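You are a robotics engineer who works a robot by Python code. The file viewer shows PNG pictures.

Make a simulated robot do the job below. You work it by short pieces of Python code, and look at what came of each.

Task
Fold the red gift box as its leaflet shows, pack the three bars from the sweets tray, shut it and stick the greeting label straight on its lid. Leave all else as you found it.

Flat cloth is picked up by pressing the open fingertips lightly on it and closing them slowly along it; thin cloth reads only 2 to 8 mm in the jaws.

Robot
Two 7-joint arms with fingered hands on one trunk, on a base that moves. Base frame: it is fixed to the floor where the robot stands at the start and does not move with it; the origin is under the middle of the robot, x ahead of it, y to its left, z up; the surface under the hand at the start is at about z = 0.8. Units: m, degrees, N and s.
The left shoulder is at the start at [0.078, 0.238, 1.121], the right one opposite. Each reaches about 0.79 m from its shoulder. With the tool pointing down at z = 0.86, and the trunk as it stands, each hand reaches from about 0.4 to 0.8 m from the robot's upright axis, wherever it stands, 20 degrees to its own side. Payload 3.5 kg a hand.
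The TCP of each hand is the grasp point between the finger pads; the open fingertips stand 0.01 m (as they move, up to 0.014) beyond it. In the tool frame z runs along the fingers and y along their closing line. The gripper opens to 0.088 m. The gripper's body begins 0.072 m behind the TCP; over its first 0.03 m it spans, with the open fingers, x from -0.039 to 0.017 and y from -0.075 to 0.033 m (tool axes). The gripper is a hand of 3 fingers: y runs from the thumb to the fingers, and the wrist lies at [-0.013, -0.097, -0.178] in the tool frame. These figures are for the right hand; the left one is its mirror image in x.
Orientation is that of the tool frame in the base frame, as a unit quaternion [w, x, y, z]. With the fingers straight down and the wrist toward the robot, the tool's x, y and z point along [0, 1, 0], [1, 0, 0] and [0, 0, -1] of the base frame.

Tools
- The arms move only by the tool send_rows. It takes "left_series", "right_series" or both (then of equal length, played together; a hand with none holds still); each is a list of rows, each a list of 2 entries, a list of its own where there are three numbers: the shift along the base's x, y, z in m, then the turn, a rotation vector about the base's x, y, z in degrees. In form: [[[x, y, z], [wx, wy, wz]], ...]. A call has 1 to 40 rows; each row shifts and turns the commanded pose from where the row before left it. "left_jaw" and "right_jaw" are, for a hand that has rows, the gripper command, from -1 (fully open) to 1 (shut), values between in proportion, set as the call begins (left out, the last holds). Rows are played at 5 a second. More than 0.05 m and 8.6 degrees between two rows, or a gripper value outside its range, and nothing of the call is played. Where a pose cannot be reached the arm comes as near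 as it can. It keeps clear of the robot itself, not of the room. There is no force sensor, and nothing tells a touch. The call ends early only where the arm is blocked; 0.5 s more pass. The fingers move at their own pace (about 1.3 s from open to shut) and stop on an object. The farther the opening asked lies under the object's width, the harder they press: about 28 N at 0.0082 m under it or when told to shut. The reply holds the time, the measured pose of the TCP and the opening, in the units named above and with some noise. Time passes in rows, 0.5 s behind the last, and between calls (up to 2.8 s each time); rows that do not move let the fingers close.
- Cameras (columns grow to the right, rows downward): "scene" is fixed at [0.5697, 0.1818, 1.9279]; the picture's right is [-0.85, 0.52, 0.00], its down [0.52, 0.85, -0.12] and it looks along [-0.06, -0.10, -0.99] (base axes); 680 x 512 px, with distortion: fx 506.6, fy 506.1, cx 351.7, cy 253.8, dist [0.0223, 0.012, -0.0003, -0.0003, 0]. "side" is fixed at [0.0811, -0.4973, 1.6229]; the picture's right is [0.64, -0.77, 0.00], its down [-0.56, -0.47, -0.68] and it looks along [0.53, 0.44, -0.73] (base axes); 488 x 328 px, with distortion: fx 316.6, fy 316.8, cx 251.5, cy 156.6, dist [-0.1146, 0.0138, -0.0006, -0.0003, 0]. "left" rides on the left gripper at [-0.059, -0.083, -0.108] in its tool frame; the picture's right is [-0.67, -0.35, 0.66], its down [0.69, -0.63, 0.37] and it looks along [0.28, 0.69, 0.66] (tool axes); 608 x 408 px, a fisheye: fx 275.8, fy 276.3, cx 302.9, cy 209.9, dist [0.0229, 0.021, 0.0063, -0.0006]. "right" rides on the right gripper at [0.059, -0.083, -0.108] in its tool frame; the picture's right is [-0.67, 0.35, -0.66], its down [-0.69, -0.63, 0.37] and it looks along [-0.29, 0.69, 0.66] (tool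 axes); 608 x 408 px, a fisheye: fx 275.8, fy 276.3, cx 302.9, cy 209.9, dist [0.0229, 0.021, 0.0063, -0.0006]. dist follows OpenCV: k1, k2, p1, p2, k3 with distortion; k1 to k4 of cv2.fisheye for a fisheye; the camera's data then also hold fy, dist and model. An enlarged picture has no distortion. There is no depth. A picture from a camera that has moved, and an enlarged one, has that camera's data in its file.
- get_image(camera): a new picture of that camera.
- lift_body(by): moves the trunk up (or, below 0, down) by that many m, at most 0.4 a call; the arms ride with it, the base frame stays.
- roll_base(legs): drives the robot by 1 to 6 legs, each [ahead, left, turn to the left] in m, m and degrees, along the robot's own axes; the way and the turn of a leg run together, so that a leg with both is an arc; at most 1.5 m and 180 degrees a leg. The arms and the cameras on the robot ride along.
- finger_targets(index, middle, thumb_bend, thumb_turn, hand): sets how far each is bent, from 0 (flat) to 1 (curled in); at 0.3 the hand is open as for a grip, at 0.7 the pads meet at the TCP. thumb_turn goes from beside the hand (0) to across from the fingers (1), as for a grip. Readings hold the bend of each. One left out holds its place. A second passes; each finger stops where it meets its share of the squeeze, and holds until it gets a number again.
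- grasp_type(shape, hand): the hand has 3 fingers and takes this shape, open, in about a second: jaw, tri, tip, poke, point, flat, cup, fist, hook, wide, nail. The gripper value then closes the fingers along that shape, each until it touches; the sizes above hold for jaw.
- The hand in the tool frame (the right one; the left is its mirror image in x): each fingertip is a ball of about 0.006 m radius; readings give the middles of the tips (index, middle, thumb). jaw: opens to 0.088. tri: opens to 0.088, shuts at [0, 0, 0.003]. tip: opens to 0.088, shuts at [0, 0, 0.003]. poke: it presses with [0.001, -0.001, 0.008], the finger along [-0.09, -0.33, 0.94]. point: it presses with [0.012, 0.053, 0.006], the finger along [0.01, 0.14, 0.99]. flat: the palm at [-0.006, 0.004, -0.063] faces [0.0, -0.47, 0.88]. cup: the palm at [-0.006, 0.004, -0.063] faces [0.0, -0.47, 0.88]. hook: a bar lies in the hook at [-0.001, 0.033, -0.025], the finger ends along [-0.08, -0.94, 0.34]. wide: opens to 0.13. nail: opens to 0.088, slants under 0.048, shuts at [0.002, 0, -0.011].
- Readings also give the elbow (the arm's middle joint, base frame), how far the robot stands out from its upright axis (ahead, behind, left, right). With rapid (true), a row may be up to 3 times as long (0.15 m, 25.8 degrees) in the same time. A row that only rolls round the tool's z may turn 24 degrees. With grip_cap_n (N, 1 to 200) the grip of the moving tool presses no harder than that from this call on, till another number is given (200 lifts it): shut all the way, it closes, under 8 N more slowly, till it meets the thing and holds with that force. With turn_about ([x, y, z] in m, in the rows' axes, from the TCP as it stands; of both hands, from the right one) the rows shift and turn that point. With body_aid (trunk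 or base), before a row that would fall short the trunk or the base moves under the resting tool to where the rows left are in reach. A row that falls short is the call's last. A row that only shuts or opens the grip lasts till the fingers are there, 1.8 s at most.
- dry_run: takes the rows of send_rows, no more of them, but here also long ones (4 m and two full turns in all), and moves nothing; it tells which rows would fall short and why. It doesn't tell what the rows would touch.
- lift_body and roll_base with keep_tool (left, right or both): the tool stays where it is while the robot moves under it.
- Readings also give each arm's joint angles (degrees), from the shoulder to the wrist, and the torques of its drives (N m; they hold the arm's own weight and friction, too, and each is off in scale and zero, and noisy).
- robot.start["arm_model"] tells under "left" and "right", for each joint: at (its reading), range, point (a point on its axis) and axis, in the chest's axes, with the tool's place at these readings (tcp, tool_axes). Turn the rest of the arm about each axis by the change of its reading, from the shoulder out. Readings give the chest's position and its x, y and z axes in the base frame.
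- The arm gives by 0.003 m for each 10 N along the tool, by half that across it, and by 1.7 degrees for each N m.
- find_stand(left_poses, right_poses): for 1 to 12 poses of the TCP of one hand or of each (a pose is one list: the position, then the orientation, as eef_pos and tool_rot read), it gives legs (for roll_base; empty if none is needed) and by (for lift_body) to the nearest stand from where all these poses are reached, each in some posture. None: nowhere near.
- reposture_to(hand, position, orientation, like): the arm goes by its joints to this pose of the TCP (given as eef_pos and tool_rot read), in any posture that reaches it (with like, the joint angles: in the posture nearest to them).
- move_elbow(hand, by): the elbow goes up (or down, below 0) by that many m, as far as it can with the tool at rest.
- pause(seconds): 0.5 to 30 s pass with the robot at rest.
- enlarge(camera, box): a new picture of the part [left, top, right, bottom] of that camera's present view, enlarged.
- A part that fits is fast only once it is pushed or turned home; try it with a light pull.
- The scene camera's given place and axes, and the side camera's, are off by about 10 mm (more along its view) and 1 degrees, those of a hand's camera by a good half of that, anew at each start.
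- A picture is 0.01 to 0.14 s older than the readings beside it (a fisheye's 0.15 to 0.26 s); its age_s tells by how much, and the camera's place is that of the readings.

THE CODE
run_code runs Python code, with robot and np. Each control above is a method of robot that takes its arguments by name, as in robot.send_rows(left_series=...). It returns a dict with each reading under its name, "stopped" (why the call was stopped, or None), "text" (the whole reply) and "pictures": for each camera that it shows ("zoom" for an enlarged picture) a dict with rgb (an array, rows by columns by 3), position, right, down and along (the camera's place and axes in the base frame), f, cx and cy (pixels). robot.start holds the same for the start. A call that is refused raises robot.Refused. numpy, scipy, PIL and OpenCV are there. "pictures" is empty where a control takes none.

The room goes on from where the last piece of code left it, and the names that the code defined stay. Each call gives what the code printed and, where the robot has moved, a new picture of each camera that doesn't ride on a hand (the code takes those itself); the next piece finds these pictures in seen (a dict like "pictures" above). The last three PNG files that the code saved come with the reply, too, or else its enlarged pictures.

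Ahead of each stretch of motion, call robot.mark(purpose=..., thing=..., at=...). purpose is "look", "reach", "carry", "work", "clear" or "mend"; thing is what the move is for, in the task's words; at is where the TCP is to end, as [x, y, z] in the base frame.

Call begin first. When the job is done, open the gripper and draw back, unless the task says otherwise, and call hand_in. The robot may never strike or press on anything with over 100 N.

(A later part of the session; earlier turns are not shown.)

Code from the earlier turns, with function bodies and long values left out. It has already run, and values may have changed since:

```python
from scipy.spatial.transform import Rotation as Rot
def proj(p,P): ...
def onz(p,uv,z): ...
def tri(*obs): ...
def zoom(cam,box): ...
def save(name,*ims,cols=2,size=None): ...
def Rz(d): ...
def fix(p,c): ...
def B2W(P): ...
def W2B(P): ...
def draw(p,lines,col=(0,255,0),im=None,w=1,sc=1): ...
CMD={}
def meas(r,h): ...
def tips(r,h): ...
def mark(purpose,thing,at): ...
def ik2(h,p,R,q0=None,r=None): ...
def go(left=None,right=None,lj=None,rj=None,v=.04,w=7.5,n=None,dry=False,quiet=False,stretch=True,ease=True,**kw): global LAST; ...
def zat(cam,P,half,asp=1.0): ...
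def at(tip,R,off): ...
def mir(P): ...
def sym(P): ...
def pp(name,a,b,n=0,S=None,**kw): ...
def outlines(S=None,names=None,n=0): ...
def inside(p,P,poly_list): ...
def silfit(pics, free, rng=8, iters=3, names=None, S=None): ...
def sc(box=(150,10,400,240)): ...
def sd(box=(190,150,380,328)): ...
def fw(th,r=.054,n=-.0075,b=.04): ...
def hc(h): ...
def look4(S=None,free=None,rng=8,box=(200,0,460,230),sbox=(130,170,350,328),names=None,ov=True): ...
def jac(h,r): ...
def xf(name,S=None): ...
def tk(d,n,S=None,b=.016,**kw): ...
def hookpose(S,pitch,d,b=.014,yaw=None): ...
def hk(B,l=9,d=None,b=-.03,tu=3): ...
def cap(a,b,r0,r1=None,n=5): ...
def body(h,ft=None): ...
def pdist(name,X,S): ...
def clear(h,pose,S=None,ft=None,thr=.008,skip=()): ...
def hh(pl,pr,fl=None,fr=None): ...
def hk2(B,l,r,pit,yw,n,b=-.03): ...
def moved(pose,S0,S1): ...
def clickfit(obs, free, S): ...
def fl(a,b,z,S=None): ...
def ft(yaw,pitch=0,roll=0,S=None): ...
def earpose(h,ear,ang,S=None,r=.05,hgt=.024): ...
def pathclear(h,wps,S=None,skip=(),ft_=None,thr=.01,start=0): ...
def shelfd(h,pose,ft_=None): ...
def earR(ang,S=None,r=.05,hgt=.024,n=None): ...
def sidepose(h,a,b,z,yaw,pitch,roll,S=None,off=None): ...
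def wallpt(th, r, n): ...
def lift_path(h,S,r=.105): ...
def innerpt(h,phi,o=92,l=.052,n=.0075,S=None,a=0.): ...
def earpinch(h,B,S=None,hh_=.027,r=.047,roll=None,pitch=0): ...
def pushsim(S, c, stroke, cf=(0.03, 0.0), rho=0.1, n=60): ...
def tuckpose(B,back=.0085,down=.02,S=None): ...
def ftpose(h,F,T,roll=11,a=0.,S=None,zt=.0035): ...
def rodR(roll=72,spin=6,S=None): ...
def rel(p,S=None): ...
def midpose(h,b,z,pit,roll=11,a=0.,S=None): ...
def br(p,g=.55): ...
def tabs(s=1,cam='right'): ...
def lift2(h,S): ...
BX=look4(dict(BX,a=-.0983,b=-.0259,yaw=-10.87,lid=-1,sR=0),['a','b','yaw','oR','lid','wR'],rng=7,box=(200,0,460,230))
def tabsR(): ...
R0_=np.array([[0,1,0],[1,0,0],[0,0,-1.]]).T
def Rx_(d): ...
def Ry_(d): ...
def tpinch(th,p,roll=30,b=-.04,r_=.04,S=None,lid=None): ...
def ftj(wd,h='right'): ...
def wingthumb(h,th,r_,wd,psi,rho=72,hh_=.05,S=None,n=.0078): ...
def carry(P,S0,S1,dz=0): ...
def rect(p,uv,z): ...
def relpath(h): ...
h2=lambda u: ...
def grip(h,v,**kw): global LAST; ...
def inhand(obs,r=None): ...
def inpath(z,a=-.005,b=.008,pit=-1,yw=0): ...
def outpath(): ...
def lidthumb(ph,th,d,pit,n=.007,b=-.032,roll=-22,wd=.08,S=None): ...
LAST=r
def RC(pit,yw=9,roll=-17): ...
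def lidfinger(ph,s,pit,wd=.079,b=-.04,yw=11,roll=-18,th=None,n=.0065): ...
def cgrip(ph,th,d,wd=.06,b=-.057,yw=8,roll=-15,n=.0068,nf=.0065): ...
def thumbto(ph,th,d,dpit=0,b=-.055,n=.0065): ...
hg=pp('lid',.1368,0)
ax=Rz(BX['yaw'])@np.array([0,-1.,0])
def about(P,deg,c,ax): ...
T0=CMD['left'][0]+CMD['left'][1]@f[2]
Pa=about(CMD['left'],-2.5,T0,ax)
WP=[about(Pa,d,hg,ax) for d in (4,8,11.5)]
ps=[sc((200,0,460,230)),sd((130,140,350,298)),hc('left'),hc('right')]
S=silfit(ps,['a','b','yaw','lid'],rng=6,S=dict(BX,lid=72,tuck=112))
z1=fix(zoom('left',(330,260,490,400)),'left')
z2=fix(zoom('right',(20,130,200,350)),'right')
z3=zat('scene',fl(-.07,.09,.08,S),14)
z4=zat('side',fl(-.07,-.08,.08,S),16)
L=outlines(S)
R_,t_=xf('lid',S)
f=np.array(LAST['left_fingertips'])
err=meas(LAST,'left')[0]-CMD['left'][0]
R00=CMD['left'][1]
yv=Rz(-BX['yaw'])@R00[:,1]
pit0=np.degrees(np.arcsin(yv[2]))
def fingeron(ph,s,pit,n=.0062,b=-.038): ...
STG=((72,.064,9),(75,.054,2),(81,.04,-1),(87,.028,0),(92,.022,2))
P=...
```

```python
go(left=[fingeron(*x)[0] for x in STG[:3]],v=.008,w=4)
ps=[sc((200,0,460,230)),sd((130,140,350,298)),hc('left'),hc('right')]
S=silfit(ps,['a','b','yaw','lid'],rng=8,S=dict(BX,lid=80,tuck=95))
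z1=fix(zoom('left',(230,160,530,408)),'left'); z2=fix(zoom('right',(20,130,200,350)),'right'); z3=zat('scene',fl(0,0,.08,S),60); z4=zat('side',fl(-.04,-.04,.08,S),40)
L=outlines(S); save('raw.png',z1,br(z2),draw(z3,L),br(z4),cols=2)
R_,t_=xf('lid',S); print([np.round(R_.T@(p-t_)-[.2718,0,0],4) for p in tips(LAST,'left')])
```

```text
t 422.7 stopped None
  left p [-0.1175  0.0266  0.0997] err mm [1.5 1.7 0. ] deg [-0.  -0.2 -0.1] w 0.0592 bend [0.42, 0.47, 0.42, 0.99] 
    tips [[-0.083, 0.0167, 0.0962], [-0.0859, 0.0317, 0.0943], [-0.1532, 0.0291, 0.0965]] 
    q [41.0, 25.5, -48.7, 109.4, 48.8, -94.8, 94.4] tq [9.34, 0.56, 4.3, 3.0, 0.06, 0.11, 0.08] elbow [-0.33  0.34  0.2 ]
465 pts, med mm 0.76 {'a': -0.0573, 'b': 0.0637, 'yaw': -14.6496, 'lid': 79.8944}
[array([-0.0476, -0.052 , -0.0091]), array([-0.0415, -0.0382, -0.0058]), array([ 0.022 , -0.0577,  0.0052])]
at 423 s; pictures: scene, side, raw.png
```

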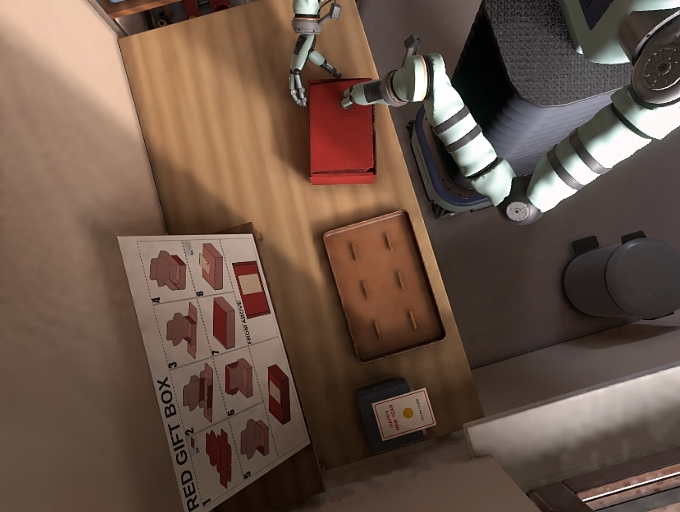

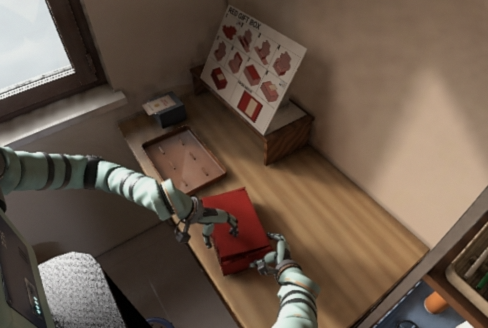

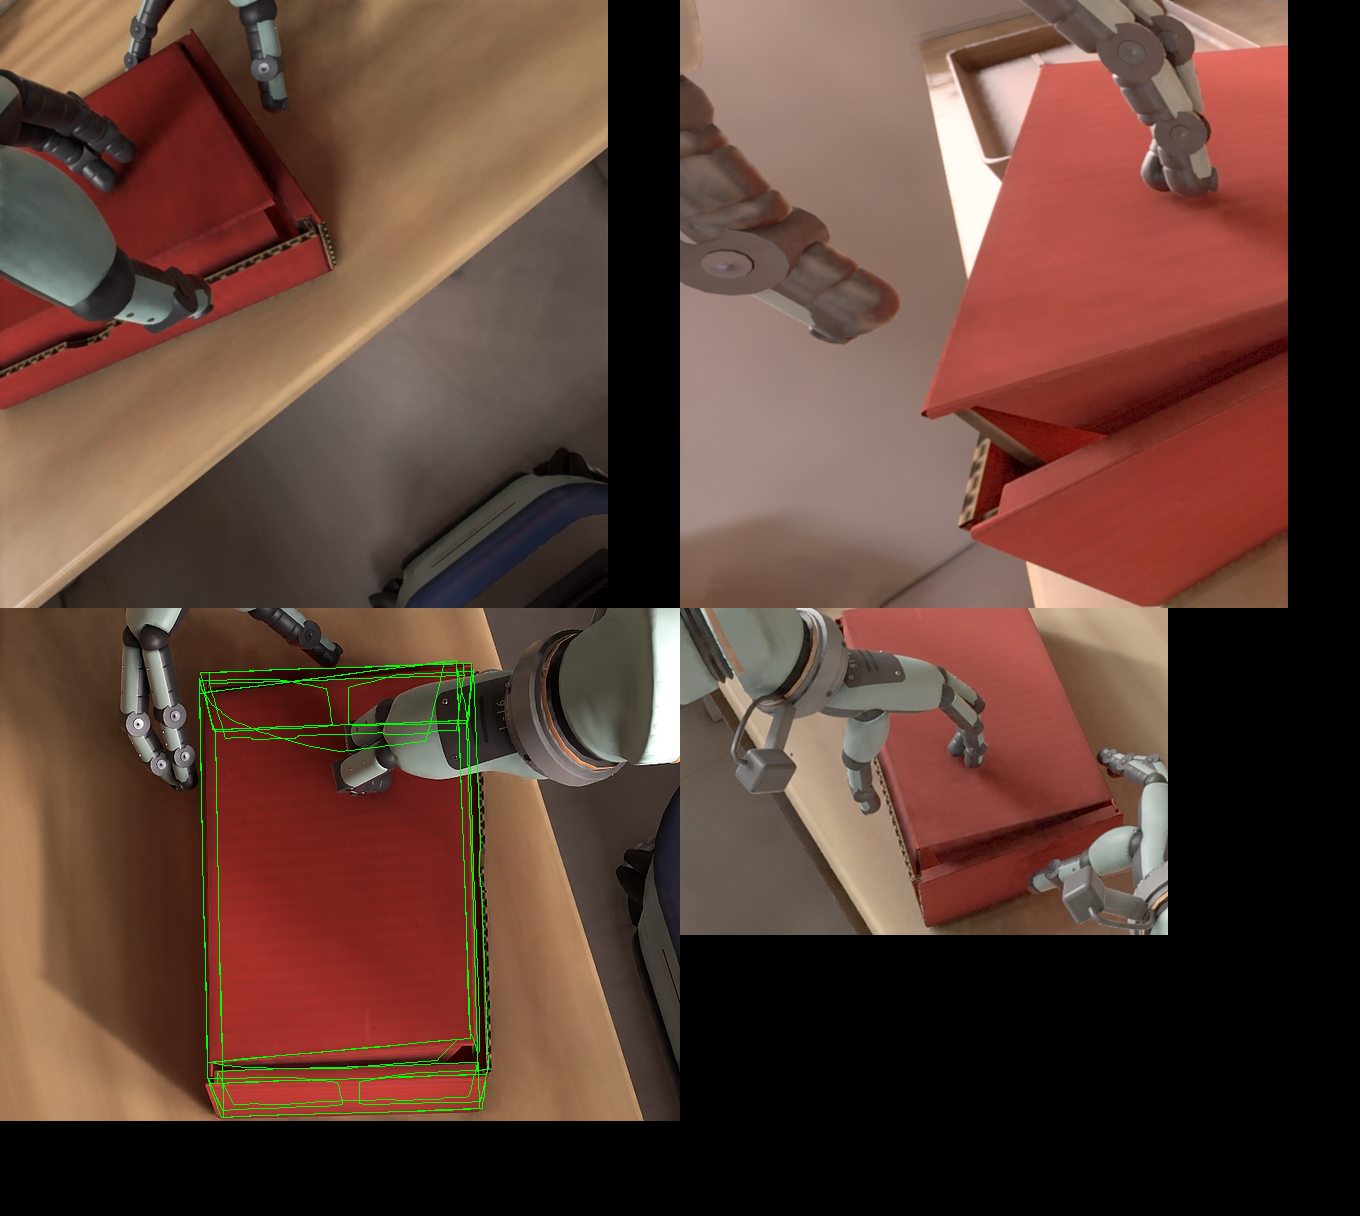

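```python
BX.update(a=-.057,b=.0637,yaw=-14.6,lid=80,tuck=96)
f=np.array(LAST['left_fingertips']); err=meas(LAST,'left')[0]-CMD['left'][0]; R00=CMD['left'][1]
pit0=np.degrees(np.arcsin((Rz(-BX['yaw'])@R00[:,1])[2]))
go(left=[fingeron(86,.038,1)[0],fingeron(92.5,.035,4)[0]],v=.006,w=3)
print([rel(p).round(4) for p in tips(LAST,'left')])
ps=[sc((200,0,460,230)),sd((130,140,350,298)),hc('left'),hc('right')]
S=silfit(ps,['a','b','yaw'],rng=6,S=dict(BX,lid=91,tuck=90))
z1=fix(zoom('left',(230,160,530,408)),'left'); z2=fix(zoom('right',(20,130,330,400)),'right'); z3=zat('scene',fl(0,0,.08,S),60); z4=zat('side',fl(-.04,-.04,.08,S),40)
save('raw.png',z1,br(z2),z3,br(z4),cols=2)
```

```text
t 424.4 stopped None
  left p [-0.1271  0.0289  0.077 ] err mm [ 1.3  1.3 -0.2] deg [-0.  -0.6 -0.2] w 0.0635 bend [0.42, 0.4, 0.41, 0.99] 
    tips [[-0.0924, 0.0188, 0.0769], [-0.0877, 0.0324, 0.0735], [-0.1623, 0.0313, 0.0706]] 
    q [36.6, 27.2, -52.2, 111.2, 37.2, -86.7, 94.0] tq [7.06, 2.07, 2.94, 2.24, 0.35, -0.09, -0.01] elbow [-0.35  0.36  0.19]
[array([-0.023 , -0.0524,  0.0769]), array([-0.0218, -0.038 ,  0.0735]), array([-0.0937, -0.0579,  0.0706])]
393 pts, med mm 0.77 {'a': -0.0564, 'b': 0.0634, 'yaw': -15.0564}
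at 424 s; pictures: scene, side, raw.png
```

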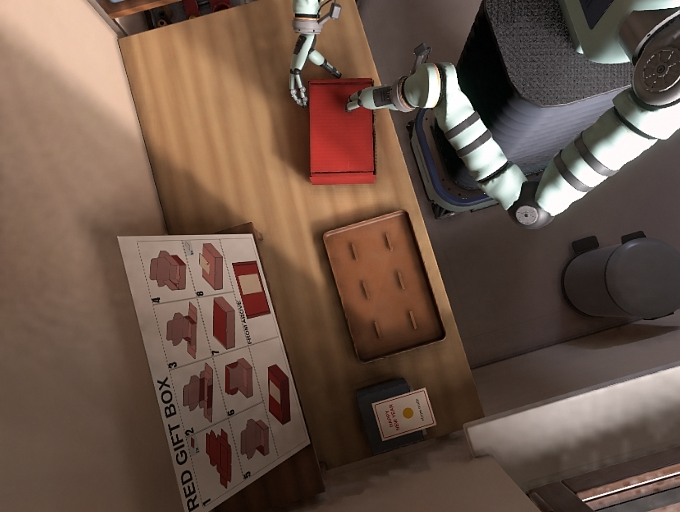

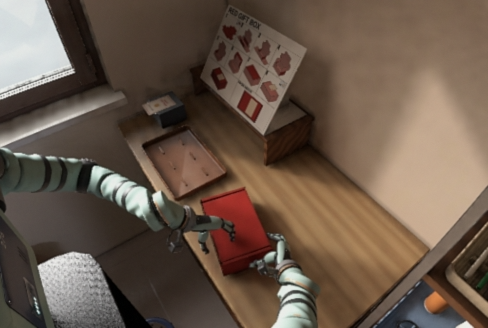

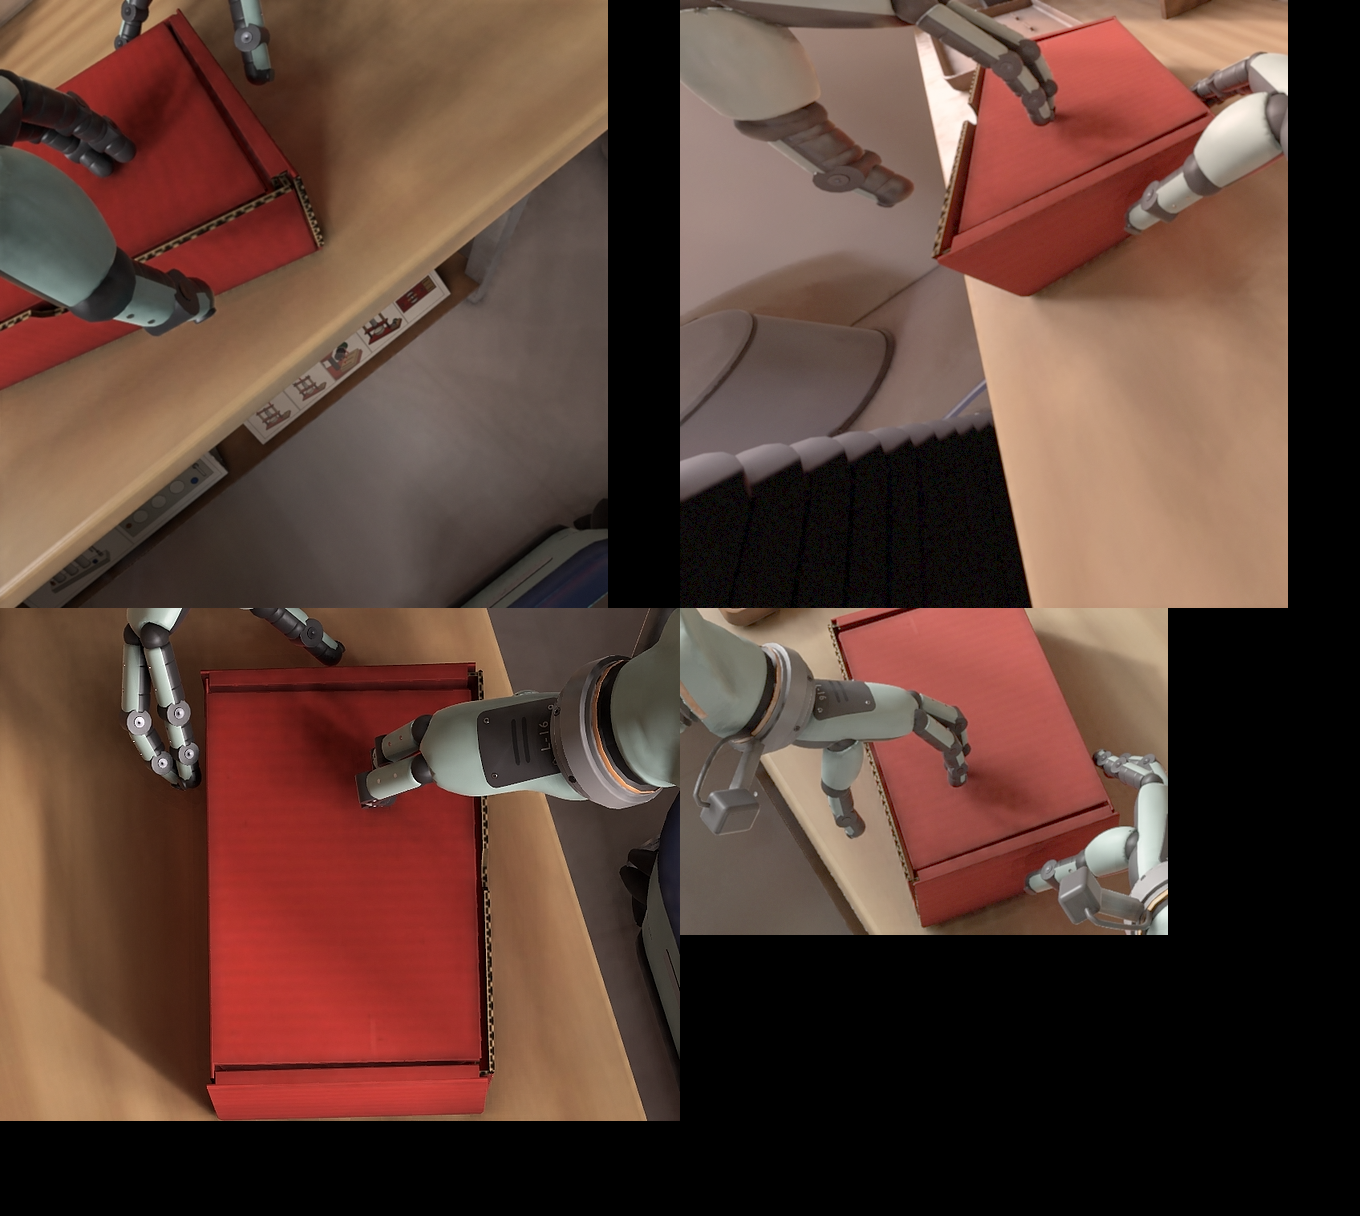

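```python
BX.update(a=-.0564,b=.0634,yaw=-15,lid=92,tuck=90)
Y1=sc((350,340,580,512)); Y2=sd((40,60,200,170))
save('raw.png',br(Y1),size=1.5); save('h.png',br(Y2),size=2)
```

```text
at 424 s; pictures: raw.png, h.png
```

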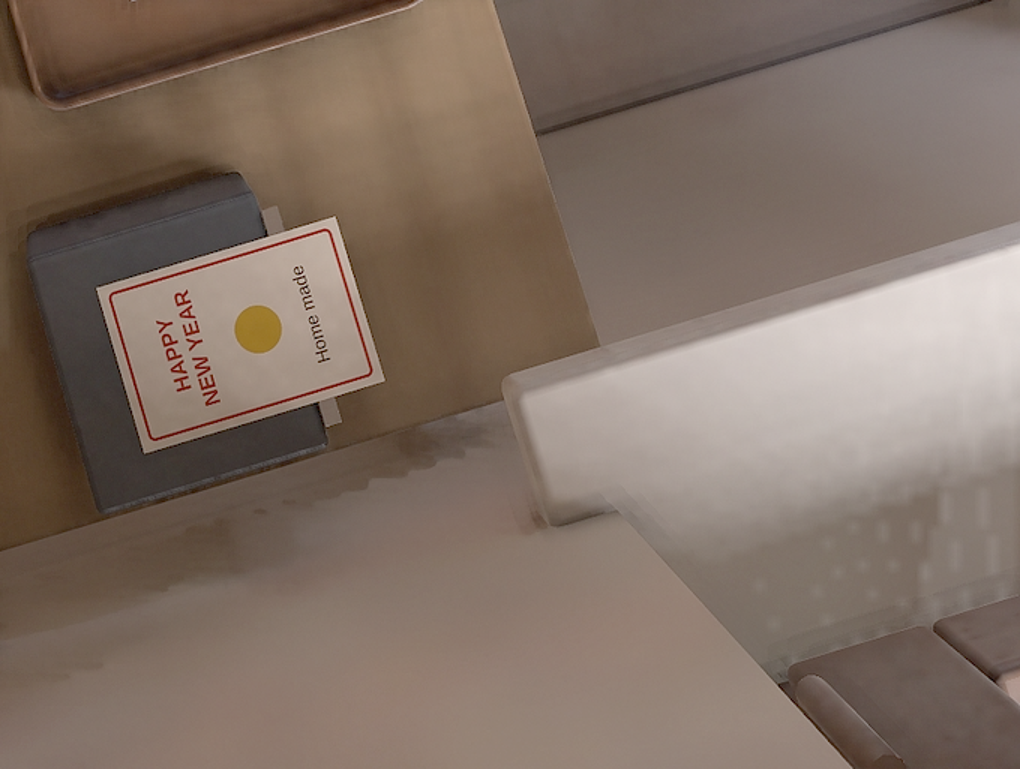

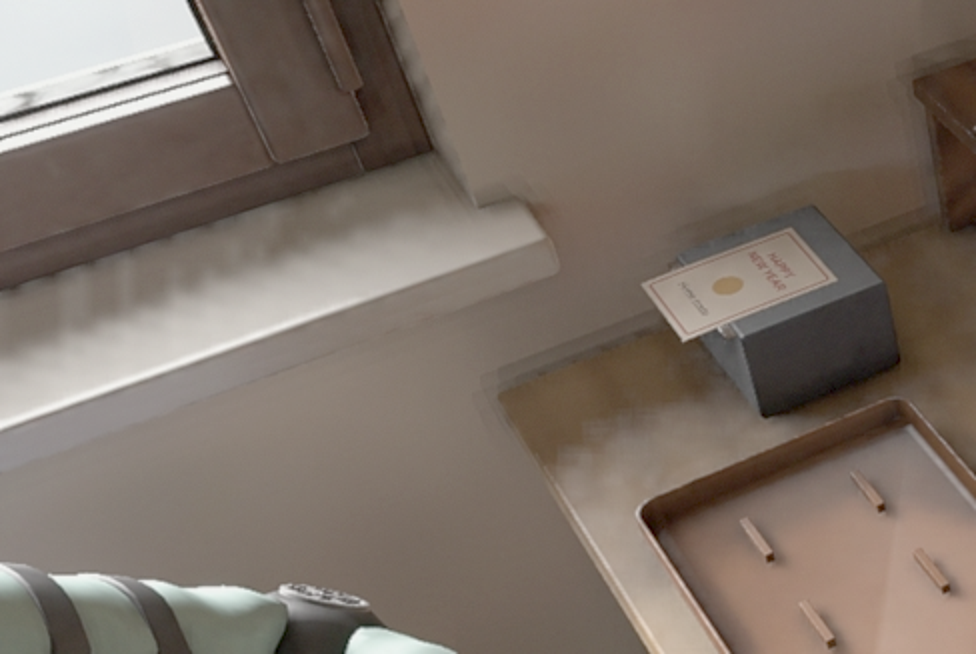

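```python
d15=lambda u:(u[0]/1.5,u[1]/1.5)
for nm,u,v in (('sill corner',(520,392),(547,238)),('sill wall',(553,524),(524,200)),('disp front right',(250,192),(742,336)),('plate right',(277,207),(722,334)),('disp back right',(30,258),(884,280))):
    X,e=tri((Y1,d15(u)),(Y2,h2(v))); print(nm,W2B(X).round(4),np.round(np.array(e)*1000,1))
print('plate edge',W2B(onz(Y1,np.array([d15((277,207)),d15((342,422))]),.8+.076)).round(4))
print('label',W2B(onz(Y1,np.array([d15(u) for u in ((96,288),(334,216),(385,381),(143,453))]),.8+.0775)).round(4))
for pit,ro in ((60,25),(60,35),(55,45),(70,35)):
    R=Ry_(-pit)@Rx_(ro)@R0_; P=at([-.055,.675,.0775],R,[0,0,.003]); k=ik2('left',*P,q0=[30,60,-40,50,30,-10,60])
    R2=Rz(-15)@Ry_(-pit+10)@Rx_(ro)@R0_; P2=at(fl(-.045,-.024,.092),R2,[0,0,.003]); k2=ik2('left',*P2)
    print(pit,ro,k,'|',k2)
```

```text
sill corner [-0.1159  0.7233  0.1321] [0.2 0.2]
sill wall [-0.1129  0.7798  0.1291] [0.4 0.4]
disp front right [-0.0334  0.6197  0.079 ] [0.9 0.9]
plate right [-0.0433  0.6296  0.0789] [1. 1.]
disp back right [0.0718 0.6194 0.0798] [0. 0.]
plate edge [[-0.0426  0.6297  0.076 ]
 [-0.0428  0.7286  0.076 ]]
label [[ 0.0469  0.6409  0.0775]
 [-0.0662  0.6406  0.0775]
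 [-0.0666  0.7165  0.0775]
 [ 0.0473  0.7162  0.0775]]
60 25 (array([13., 44.,  2., 46., 21., 38., -6.]), 0.0, array([-0.46,  0.47,  0.2 ]), array([-0.25,  0.61,  0.08])) | (array([  39.,   20.,  -78.,   99.,  -18., -108.,  115.]), 0.0, array([-0.35,  0.32,  0.18]), array([-0.31,  0.04,  0.13]))
60 35 (array([ 14.,  34.,  17.,  50.,  16.,  33., -19.]), 0.0, array([-0.46,  0.43,  0.18]), array([-0.24,  0.58,  0.07])) | (array([  39.,   14.,  -77.,   92.,  -16., -118.,  114.]), 0.0, array([-0.35,  0.29,  0.17]), array([-0.31,  0.01,  0.12]))
55 45 (array([ 17.,  24.,  33.,  55.,   6.,  24., -29.]), 0.0, array([-0.44,  0.39,  0.16]), array([-0.22,  0.56,  0.08])) | (array([  39.,    9.,  -75.,   86.,  -11., -126.,  109.]), 0.0, array([-0.36,  0.26,  0.17]), array([-0.3 , -0.02,  0.12]))
70 35 (array([ 20.,  39.,  -0.,  34.,  27.,  57., -25.]), 0.0, array([-0.43,  0.44,  0.2 ]), array([-0.23,  0.58,  0.04])) | (array([  38.,   13.,  -80.,   85.,  -24., -121.,  125.]), 0.0, array([-0.36,  0.28,  0.17]), array([-0.31,  0.01,  0.09]))
at 424 s; pictures: none, as the robot has not moved
```

```python
def obst(h,pose,ft_=None):
    out={}
    for k,(c,r) in body(h,ft_).items():
        X=c@pose[1].T+pose[0]
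        for nm,lo,hi in (('sill',(-1,.72,.095),(-.112,1,.135)),('disp',(-.034,.617,0),(.075,.745,.079)),('plate',(-.043,.629,.072),(-.03,.73,.078)),('wall',(-1,.775,-1),(1,1,1)),('table',(-.178,-.31,-.04),(.4,.8,0)),('tray',(-.15,.262,0),(.05,.57,.026))):
            d=(np.linalg.norm(np.maximum(np.maximum(np.array(lo)-X,X-np.array(hi)),0),axis=1)-r).min()
            if d<.03: out[k+'-'+nm]=round(d*1000)
    return out
RLb=Ry_(-67)@Rx_(18)@R0_; GL=at([-.0562,.676,.0775],RLb,[-.001,0,.003]); fL=ftj(.022,'left')
print(obst('left',GL,fL),ik2('left',*GL,q0=[13,44,2,46,21,38,-6]))
WL=[(CMD['left'][0]+[0,0,.012],CMD['left'][1],.008),(CMD['left'][0]+[.005,.04,.06],ft(10,12,-12)),(np.array([-.09,.30,.15]),Ry_(-35)@Rx_(0)@R0_),(np.array([-.10,.56,.125]),Ry_(-60)@Rx_(14)@R0_),(GL[0]+[-.04,-.012,.004],RLb,.03)]
pathclear('left',WL,ft_=fL,thr=.025,start=3); print(obst('left',WL[-1],fL))
go(left=WL+[GL],dry=True,v=.048)
```

```text
{'cam-table': 11, 'cam-tray': 11, 'thumb-disp': 24, 'thumb-plate': 17, 'f0-disp': 14, 'f0-plate': 10, 'f1-disp': 18, 'f1-plate': 13} (array([23., 45., -9., 23., 11., 62.,  3.]), 0.0, array([-0.42,  0.46,  0.22]), array([-0.26,  0.63,  0.06]))
left 86 steps: thumb-F:24@3 f1-lid:25@3
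{}
19 rows: every row is in reach
at 424 s; pictures: scene, side
```

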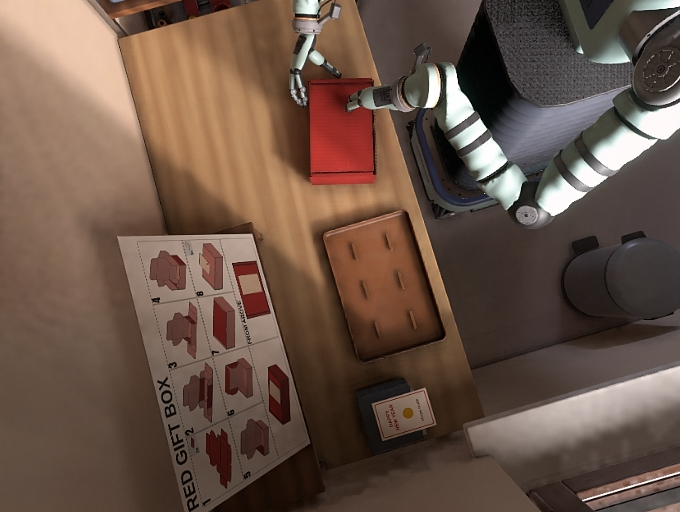

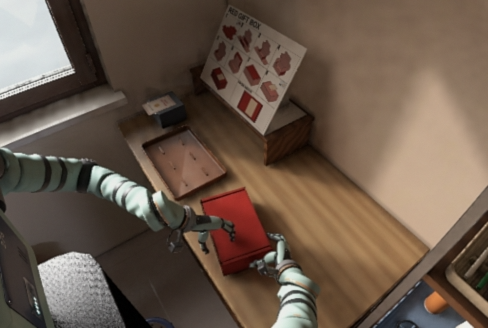

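```python
RLb=Ry_(-62)@Rx_(20)@R0_; GL=at([-.0562,.676,.0775],RLb,[-.001,0,.003]); print(obst('left',GL,fL))
mark('clear','lid of the gift box',WL[1][0])
go(left=WL[:2],v=.03)
z1=fix(zoom('left',(230,160,530,408)),'left'); z2=fix(zoom('right',(20,130,330,400)),'right'); z3=zat('scene',fl(0,0,.08),60); z4=zat('side',fl(-.04,-.04,.08),40)
save('raw.png',z1,br(z2),z3,br(z4),cols=2)
```

```text
{'cam-table': 20, 'cam-tray': 13, 'thumb-disp': 25, 'thumb-plate': 18, 'f0-disp': 12, 'f0-plate': 8, 'f1-disp': 17, 'f1-plate': 12}
t 426.0 stopped None
  left p [-0.1226  0.0711  0.1363] err mm [ 0.7  3.5 -0.9] deg [0.3 0.  0.1] w 0.062 bend [0.42, 0.43, 0.41, 0.99] 
    tips [[-0.0876, 0.0634, 0.1403], [-0.0858, 0.0776, 0.1382], [-0.1569, 0.0715, 0.1255]] 
    q [35.8, 31.8, -47.8, 122.4, 37.1, -97.5, 98.1] tq [9.42, 1.59, 4.51, 3.2, -0.33, -0.01, 0.05] elbow [-0.35  0.38  0.2 ]
at 426 s; pictures: scene, side, raw.png
```

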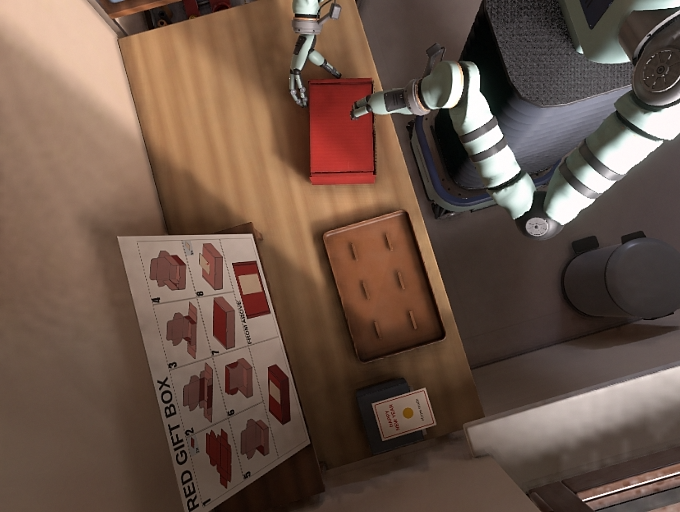

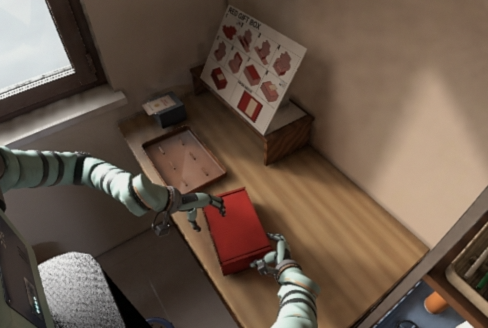

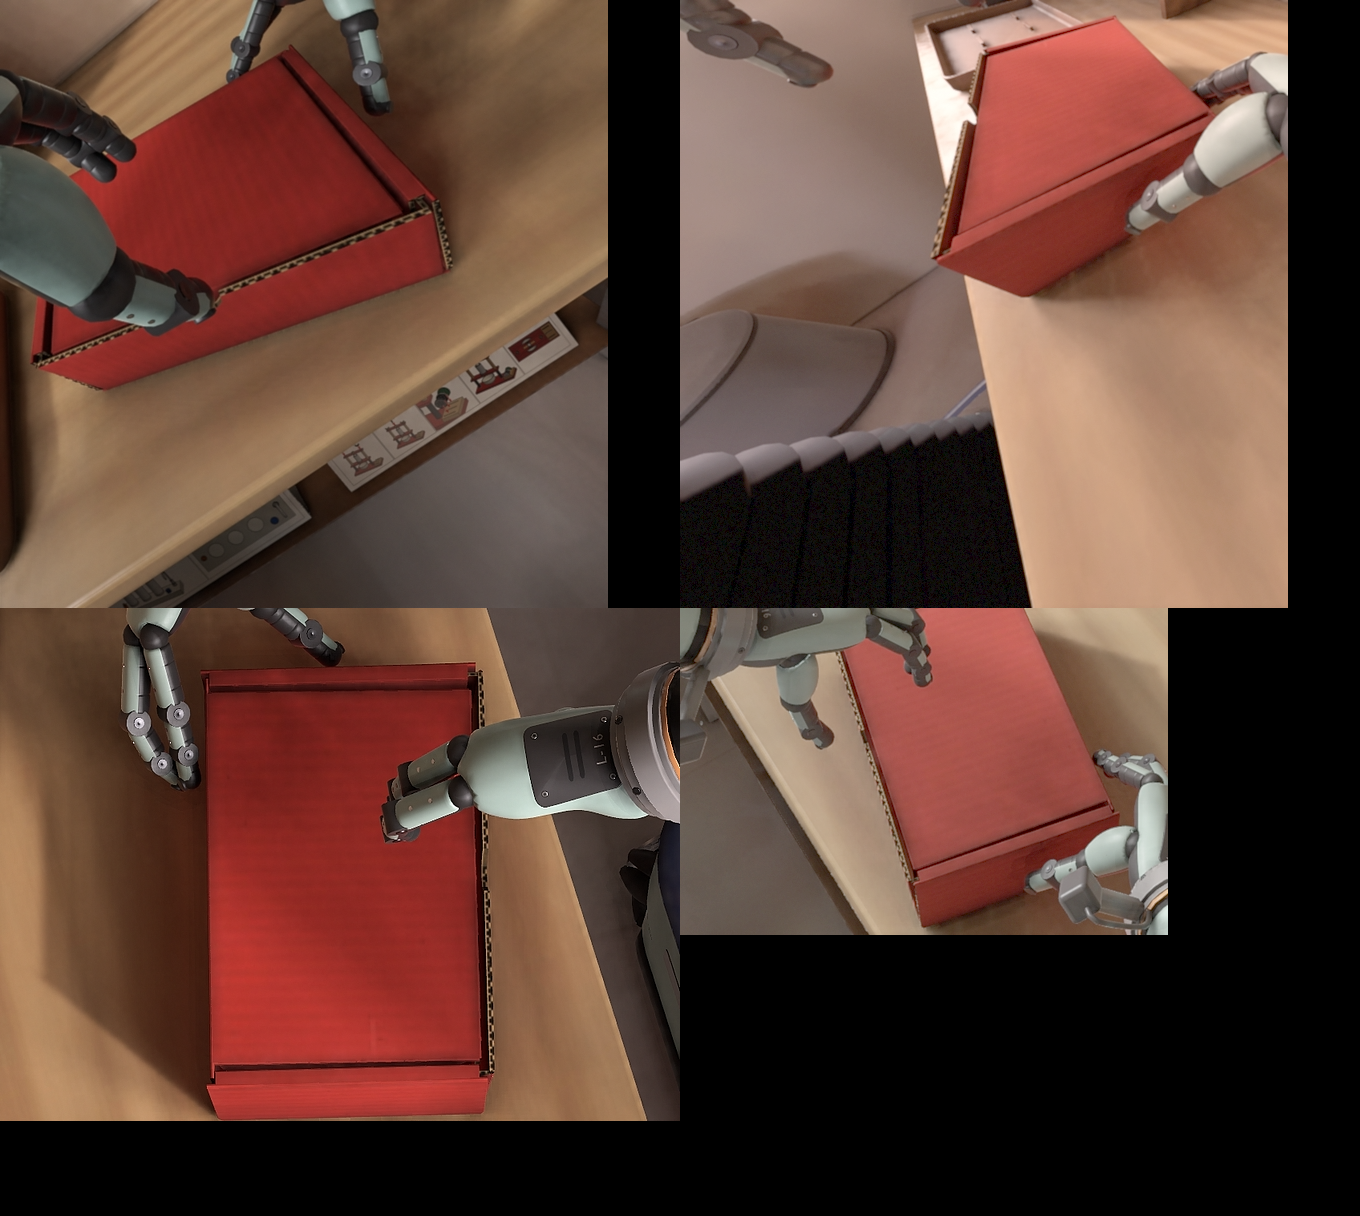

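```python
CMD['left']=(CMD['left'][0]+np.array([.0009,.002,-.0007]),CMD['left'][1])
WL2=WL[2:4]+[(GL[0]+[-.036,-.011,.003],RLb,.03)]
mark('reach','greeting label',GL[0])
go(left=WL2,lj=.45,v=.048)
zh=fix(zoom('left',(170,110,450,390)),'left'); zb=sc((350,365,450,465)); zs=sd((125,75,195,145))
save('raw.png',br(zh),br(zb),br(zs),zat('right',fl(-.06,-.09,.07),50),cols=2)
```

```text
t 430.9 stopped None
  left p [-0.0966  0.6646  0.0821] err mm [-1.6 -0.3  0.1] deg [0.  0.  0.1] w 0.0249 bend [0.58, 0.59, 0.58, 1.0] 
    tips [[-0.0828, 0.6609, 0.0952], [-0.0882, 0.674, 0.098], [-0.1031, 0.6642, 0.0641]] 
    q [8.2, 29.6, 34.8, 56.7, -38.5, 39.1, 30.9] tq [4.67, 10.07, 2.38, 4.79, 0.29, 0.28, 0.09] elbow [-0.49  0.42  0.17]
at 431 s; pictures: scene, side, raw.png
```

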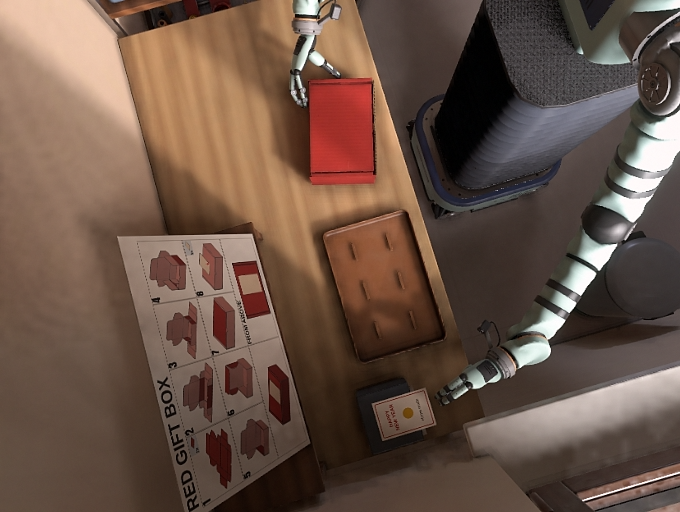

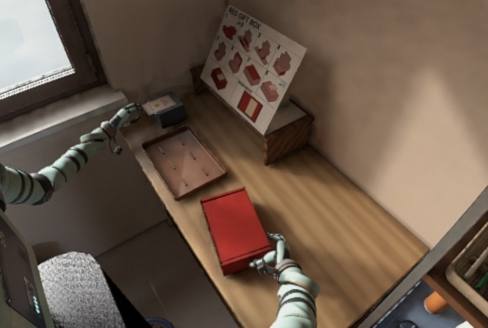

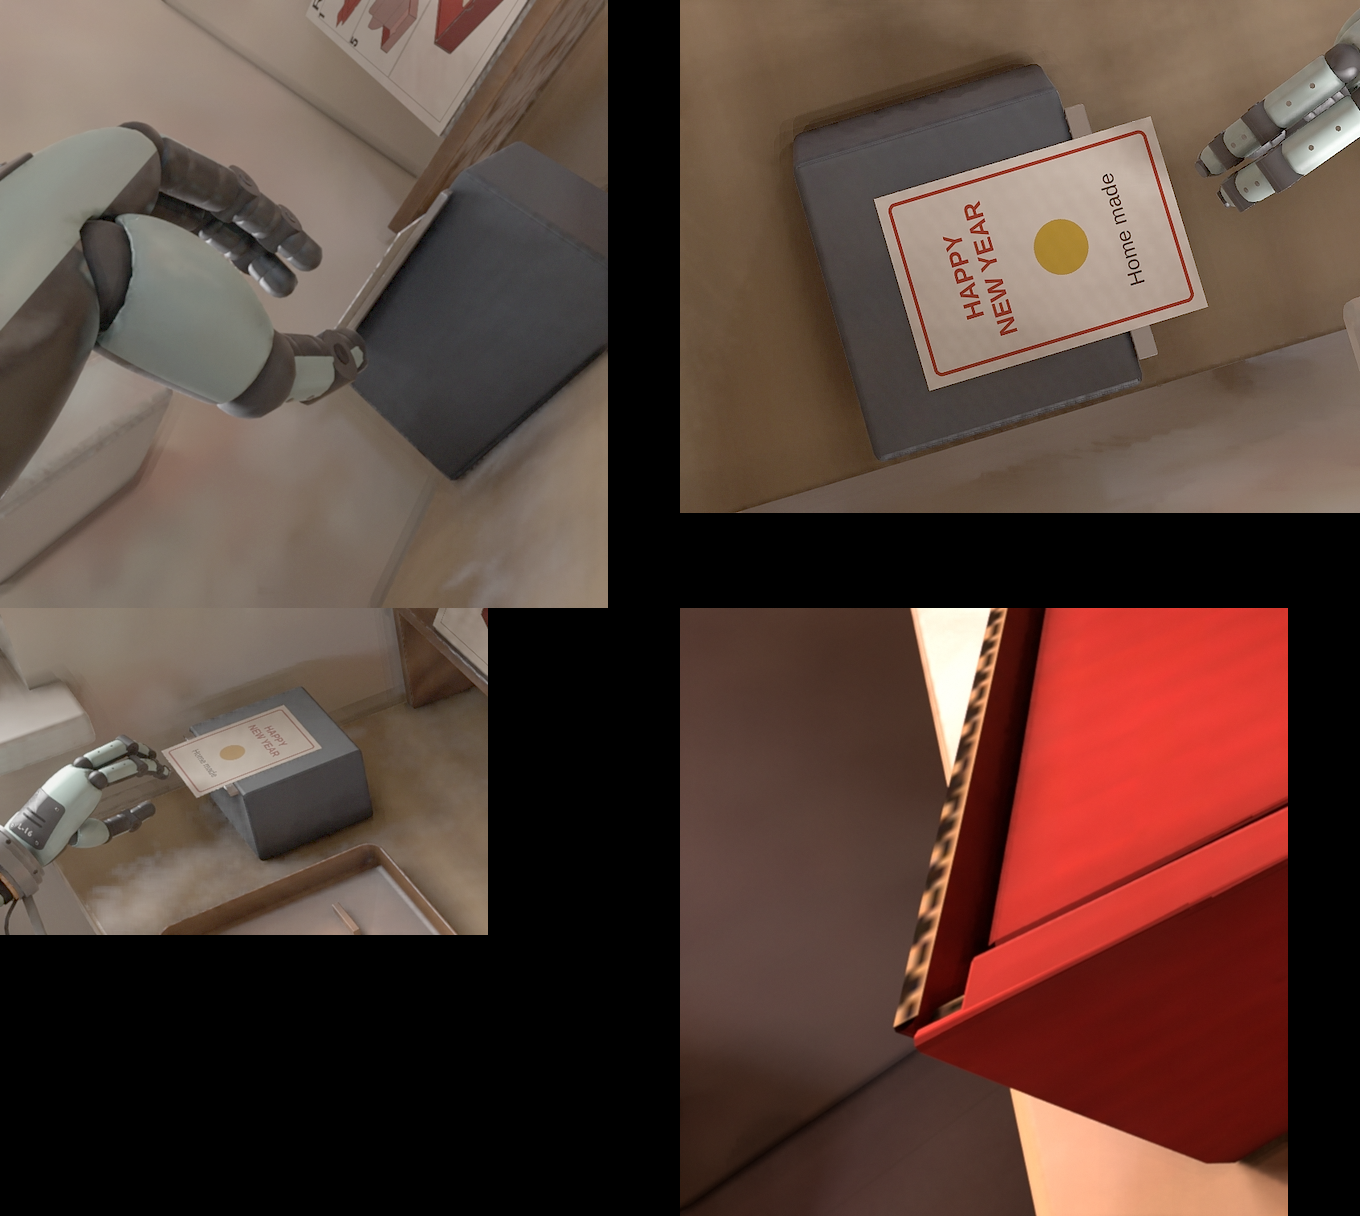

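```python
for nm,o in (('near right',[(zh,(392,236)),(zb,(471,117)),(zs,(193,189))]),('near right 2',[(zh,(392,236)),(zb,(471,117))]),('plate',[(zh,(445,193)),(zb,(403,104))])):
    X,e=tri(*o); print(nm,W2B(X).round(4),np.round(np.array(e)*1000,1))
# scene-camera offset at this place, from the fingertips
print('tips in scene',proj(zb,B2W(tips(LAST,'left'))).round(0),'in hand cam',proj(zh,B2W(tips(LAST,'left'))).round(0))
save('raw.png',br(fix(zoom('left',(305,185,395,275)),'left')))
```

```text
near right [-0.0682  0.6416  0.077 ] [0.7 1.4 1.9]
near right 2 [-0.0668  0.6415  0.0769] [0. 0.]
plate [-0.0423  0.6284  0.0745] [1.3 1.3]
tips in scene [[532. 162.]
 [557. 192.]
 [571. 142.]] in hand cam [[302. 257.]
 [272. 284.]
 [338. 355.]]
at 431 s; pictures: raw.png
```

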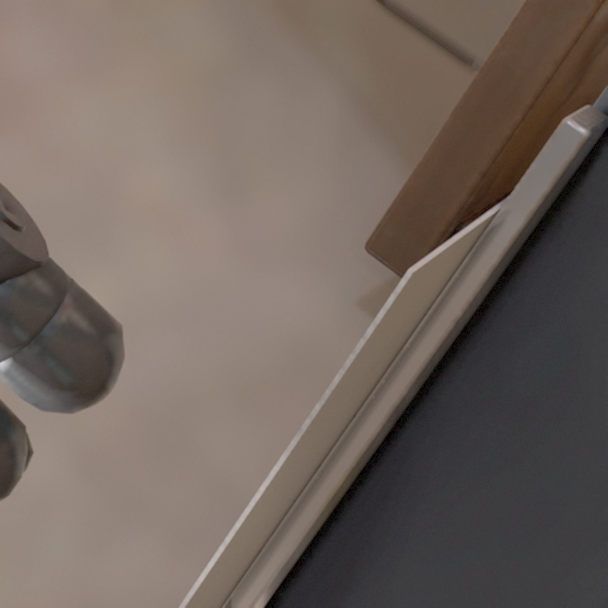

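```python
GL=at([-.054+.001,.678,.077],RLb,[-.001,0,.003])
go(left=[GL],v=.012)
grip('left',1,grip_cap_n=14)
zh=fix(zoom('left',(250,170,420,340)),'left'); zb=sc((350,365,450,465)); zs=sd((125,75,195,145))
save('raw.png',br(zh),br(zb),br(zs),cols=2)
```

```text
t 432.2 stopped None
  left p [-0.0552  0.6772  0.0778] err mm [ 0.6 -0.7 -0.7] deg [0.  0.  0.1] w 0.0249 bend [0.58, 0.59, 0.58, 1.0] 
    tips [[-0.0413, 0.6735, 0.0909], [-0.0468, 0.6866, 0.0937], [-0.0617, 0.6768, 0.0598]] 
    q [19.0, 34.1, 34.2, 38.8, -39.4, 46.2, 23.6] tq [6.46, 11.17, 1.83, 4.71, 0.32, 0.32, 0.08] elbow [-0.44  0.44  0.19]
t 433.5 stopped None
  left p [-0.0567  0.6786  0.0791] err mm [-0.9  0.7  0.6] deg [-0.  -0.1  0.1] w 0.0002 bend [0.67, 0.71, 0.69, 1.0] 
    tips [[-0.0502, 0.6756, 0.0798], [-0.0567, 0.6881, 0.0821], [-0.0583, 0.679, 0.071]] 
    q [19.0, 34.1, 34.2, 38.9, -39.3, 46.1, 23.7] tq [5.18, 9.38, 1.33, 2.58, -0.17, -0.13, -0.03] elbow [-0.43  0.44  0.19]
at 434 s; pictures: scene, side, raw.png
```

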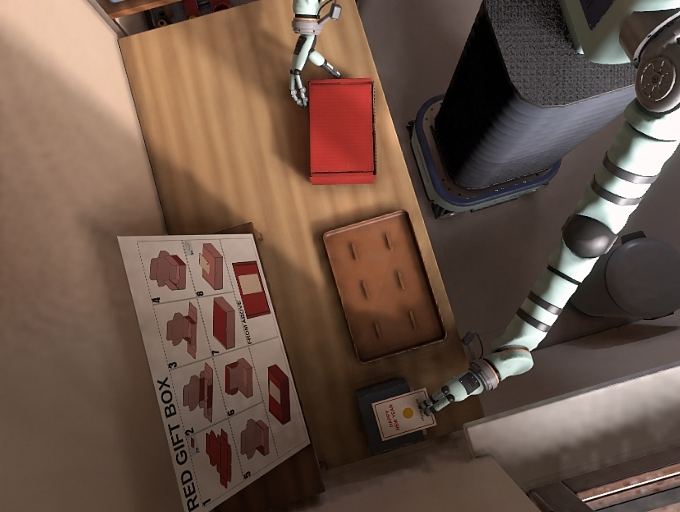

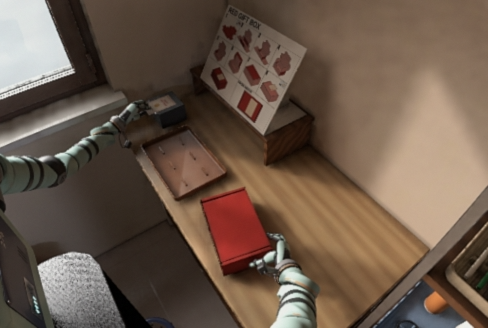

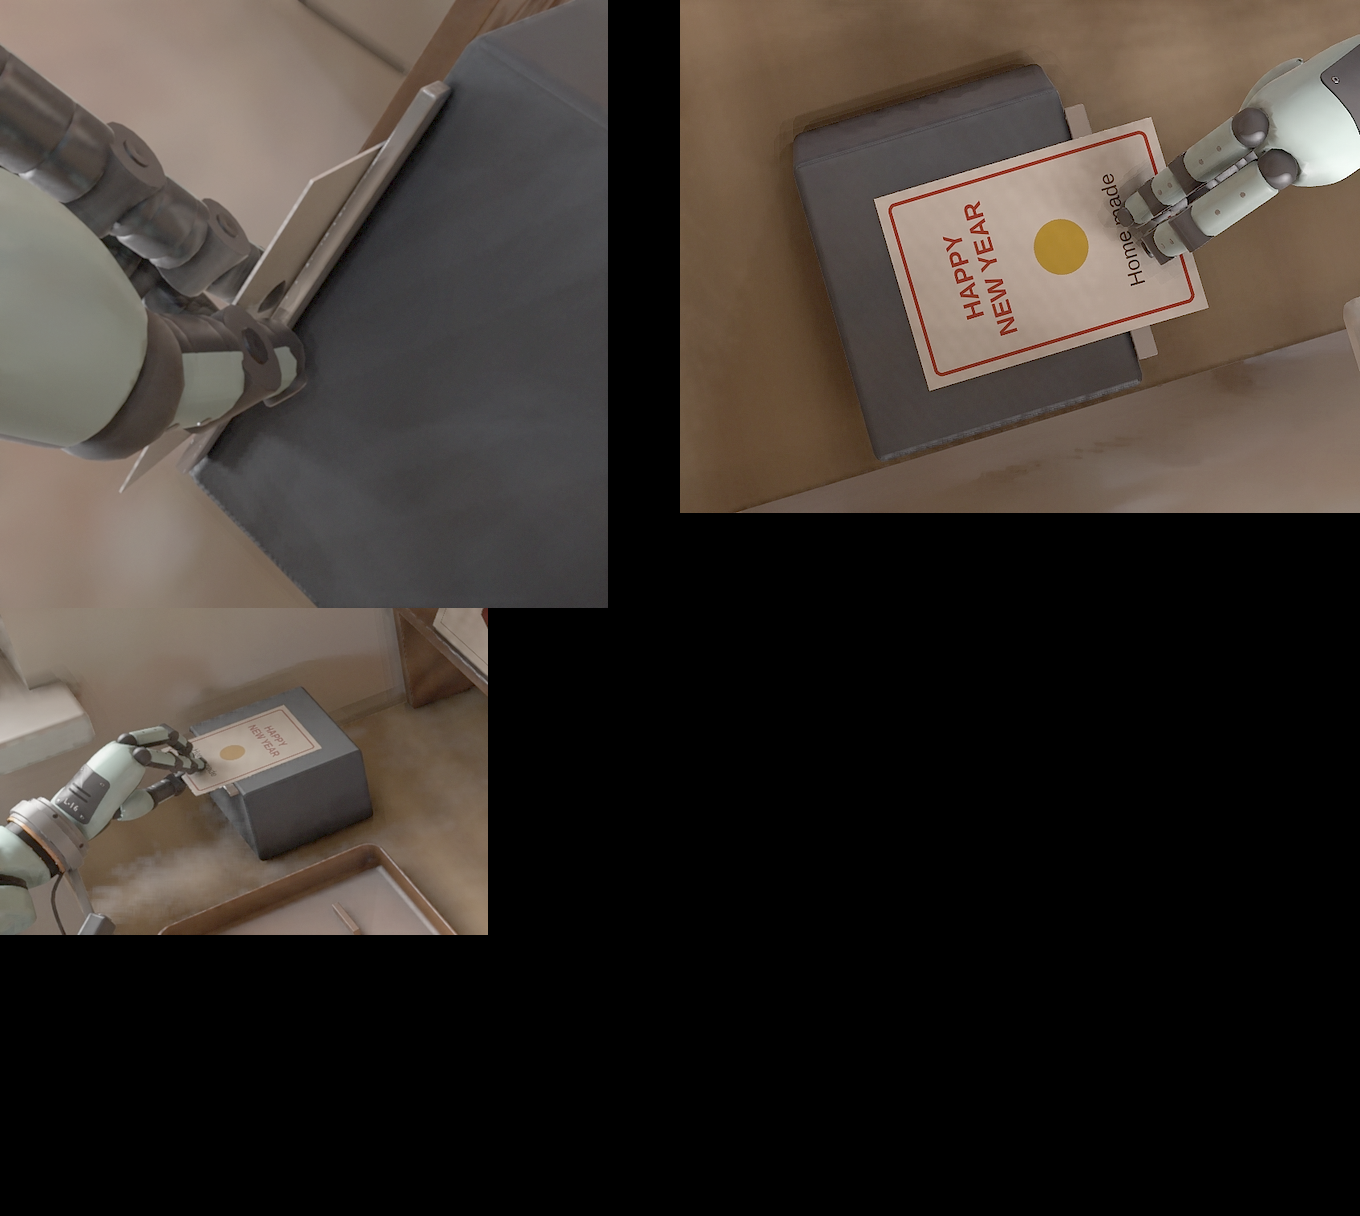

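```python
mark('carry','greeting label',fl(-.045,-.02,.095))
go(left=[(CMD['left'][0]+[-.003,0,.024],CMD['left'][1])],v=.006)
zh=fix(zoom('left',(250,130,480,360)),'left'); zb=sc((350,365,450,465)); zs=sd((125,75,195,145))
save('raw.png',br(zh),br(zb),br(zs),cols=2)
```

```text
t 435.2 stopped None
  left p [-0.0595  0.6788  0.1027] err mm [-0.7  0.9  0.2] deg [0.  0.1 0.1] w 0.0002 bend [0.71, 0.71, 0.7, 1.0] 
    tips [[-0.0554, 0.6716, 0.0997], [-0.0582, 0.688, 0.1063], [-0.0616, 0.6798, 0.0951]] 
    q [14.9, 33.7, 32.9, 49.6, -38.5, 38.3, 31.2] tq [6.32, 10.85, 2.11, 4.22, 0.36, 0.42, 0.03] elbow [-0.46  0.44  0.18]
at 435 s; pictures: scene, side, raw.png
```

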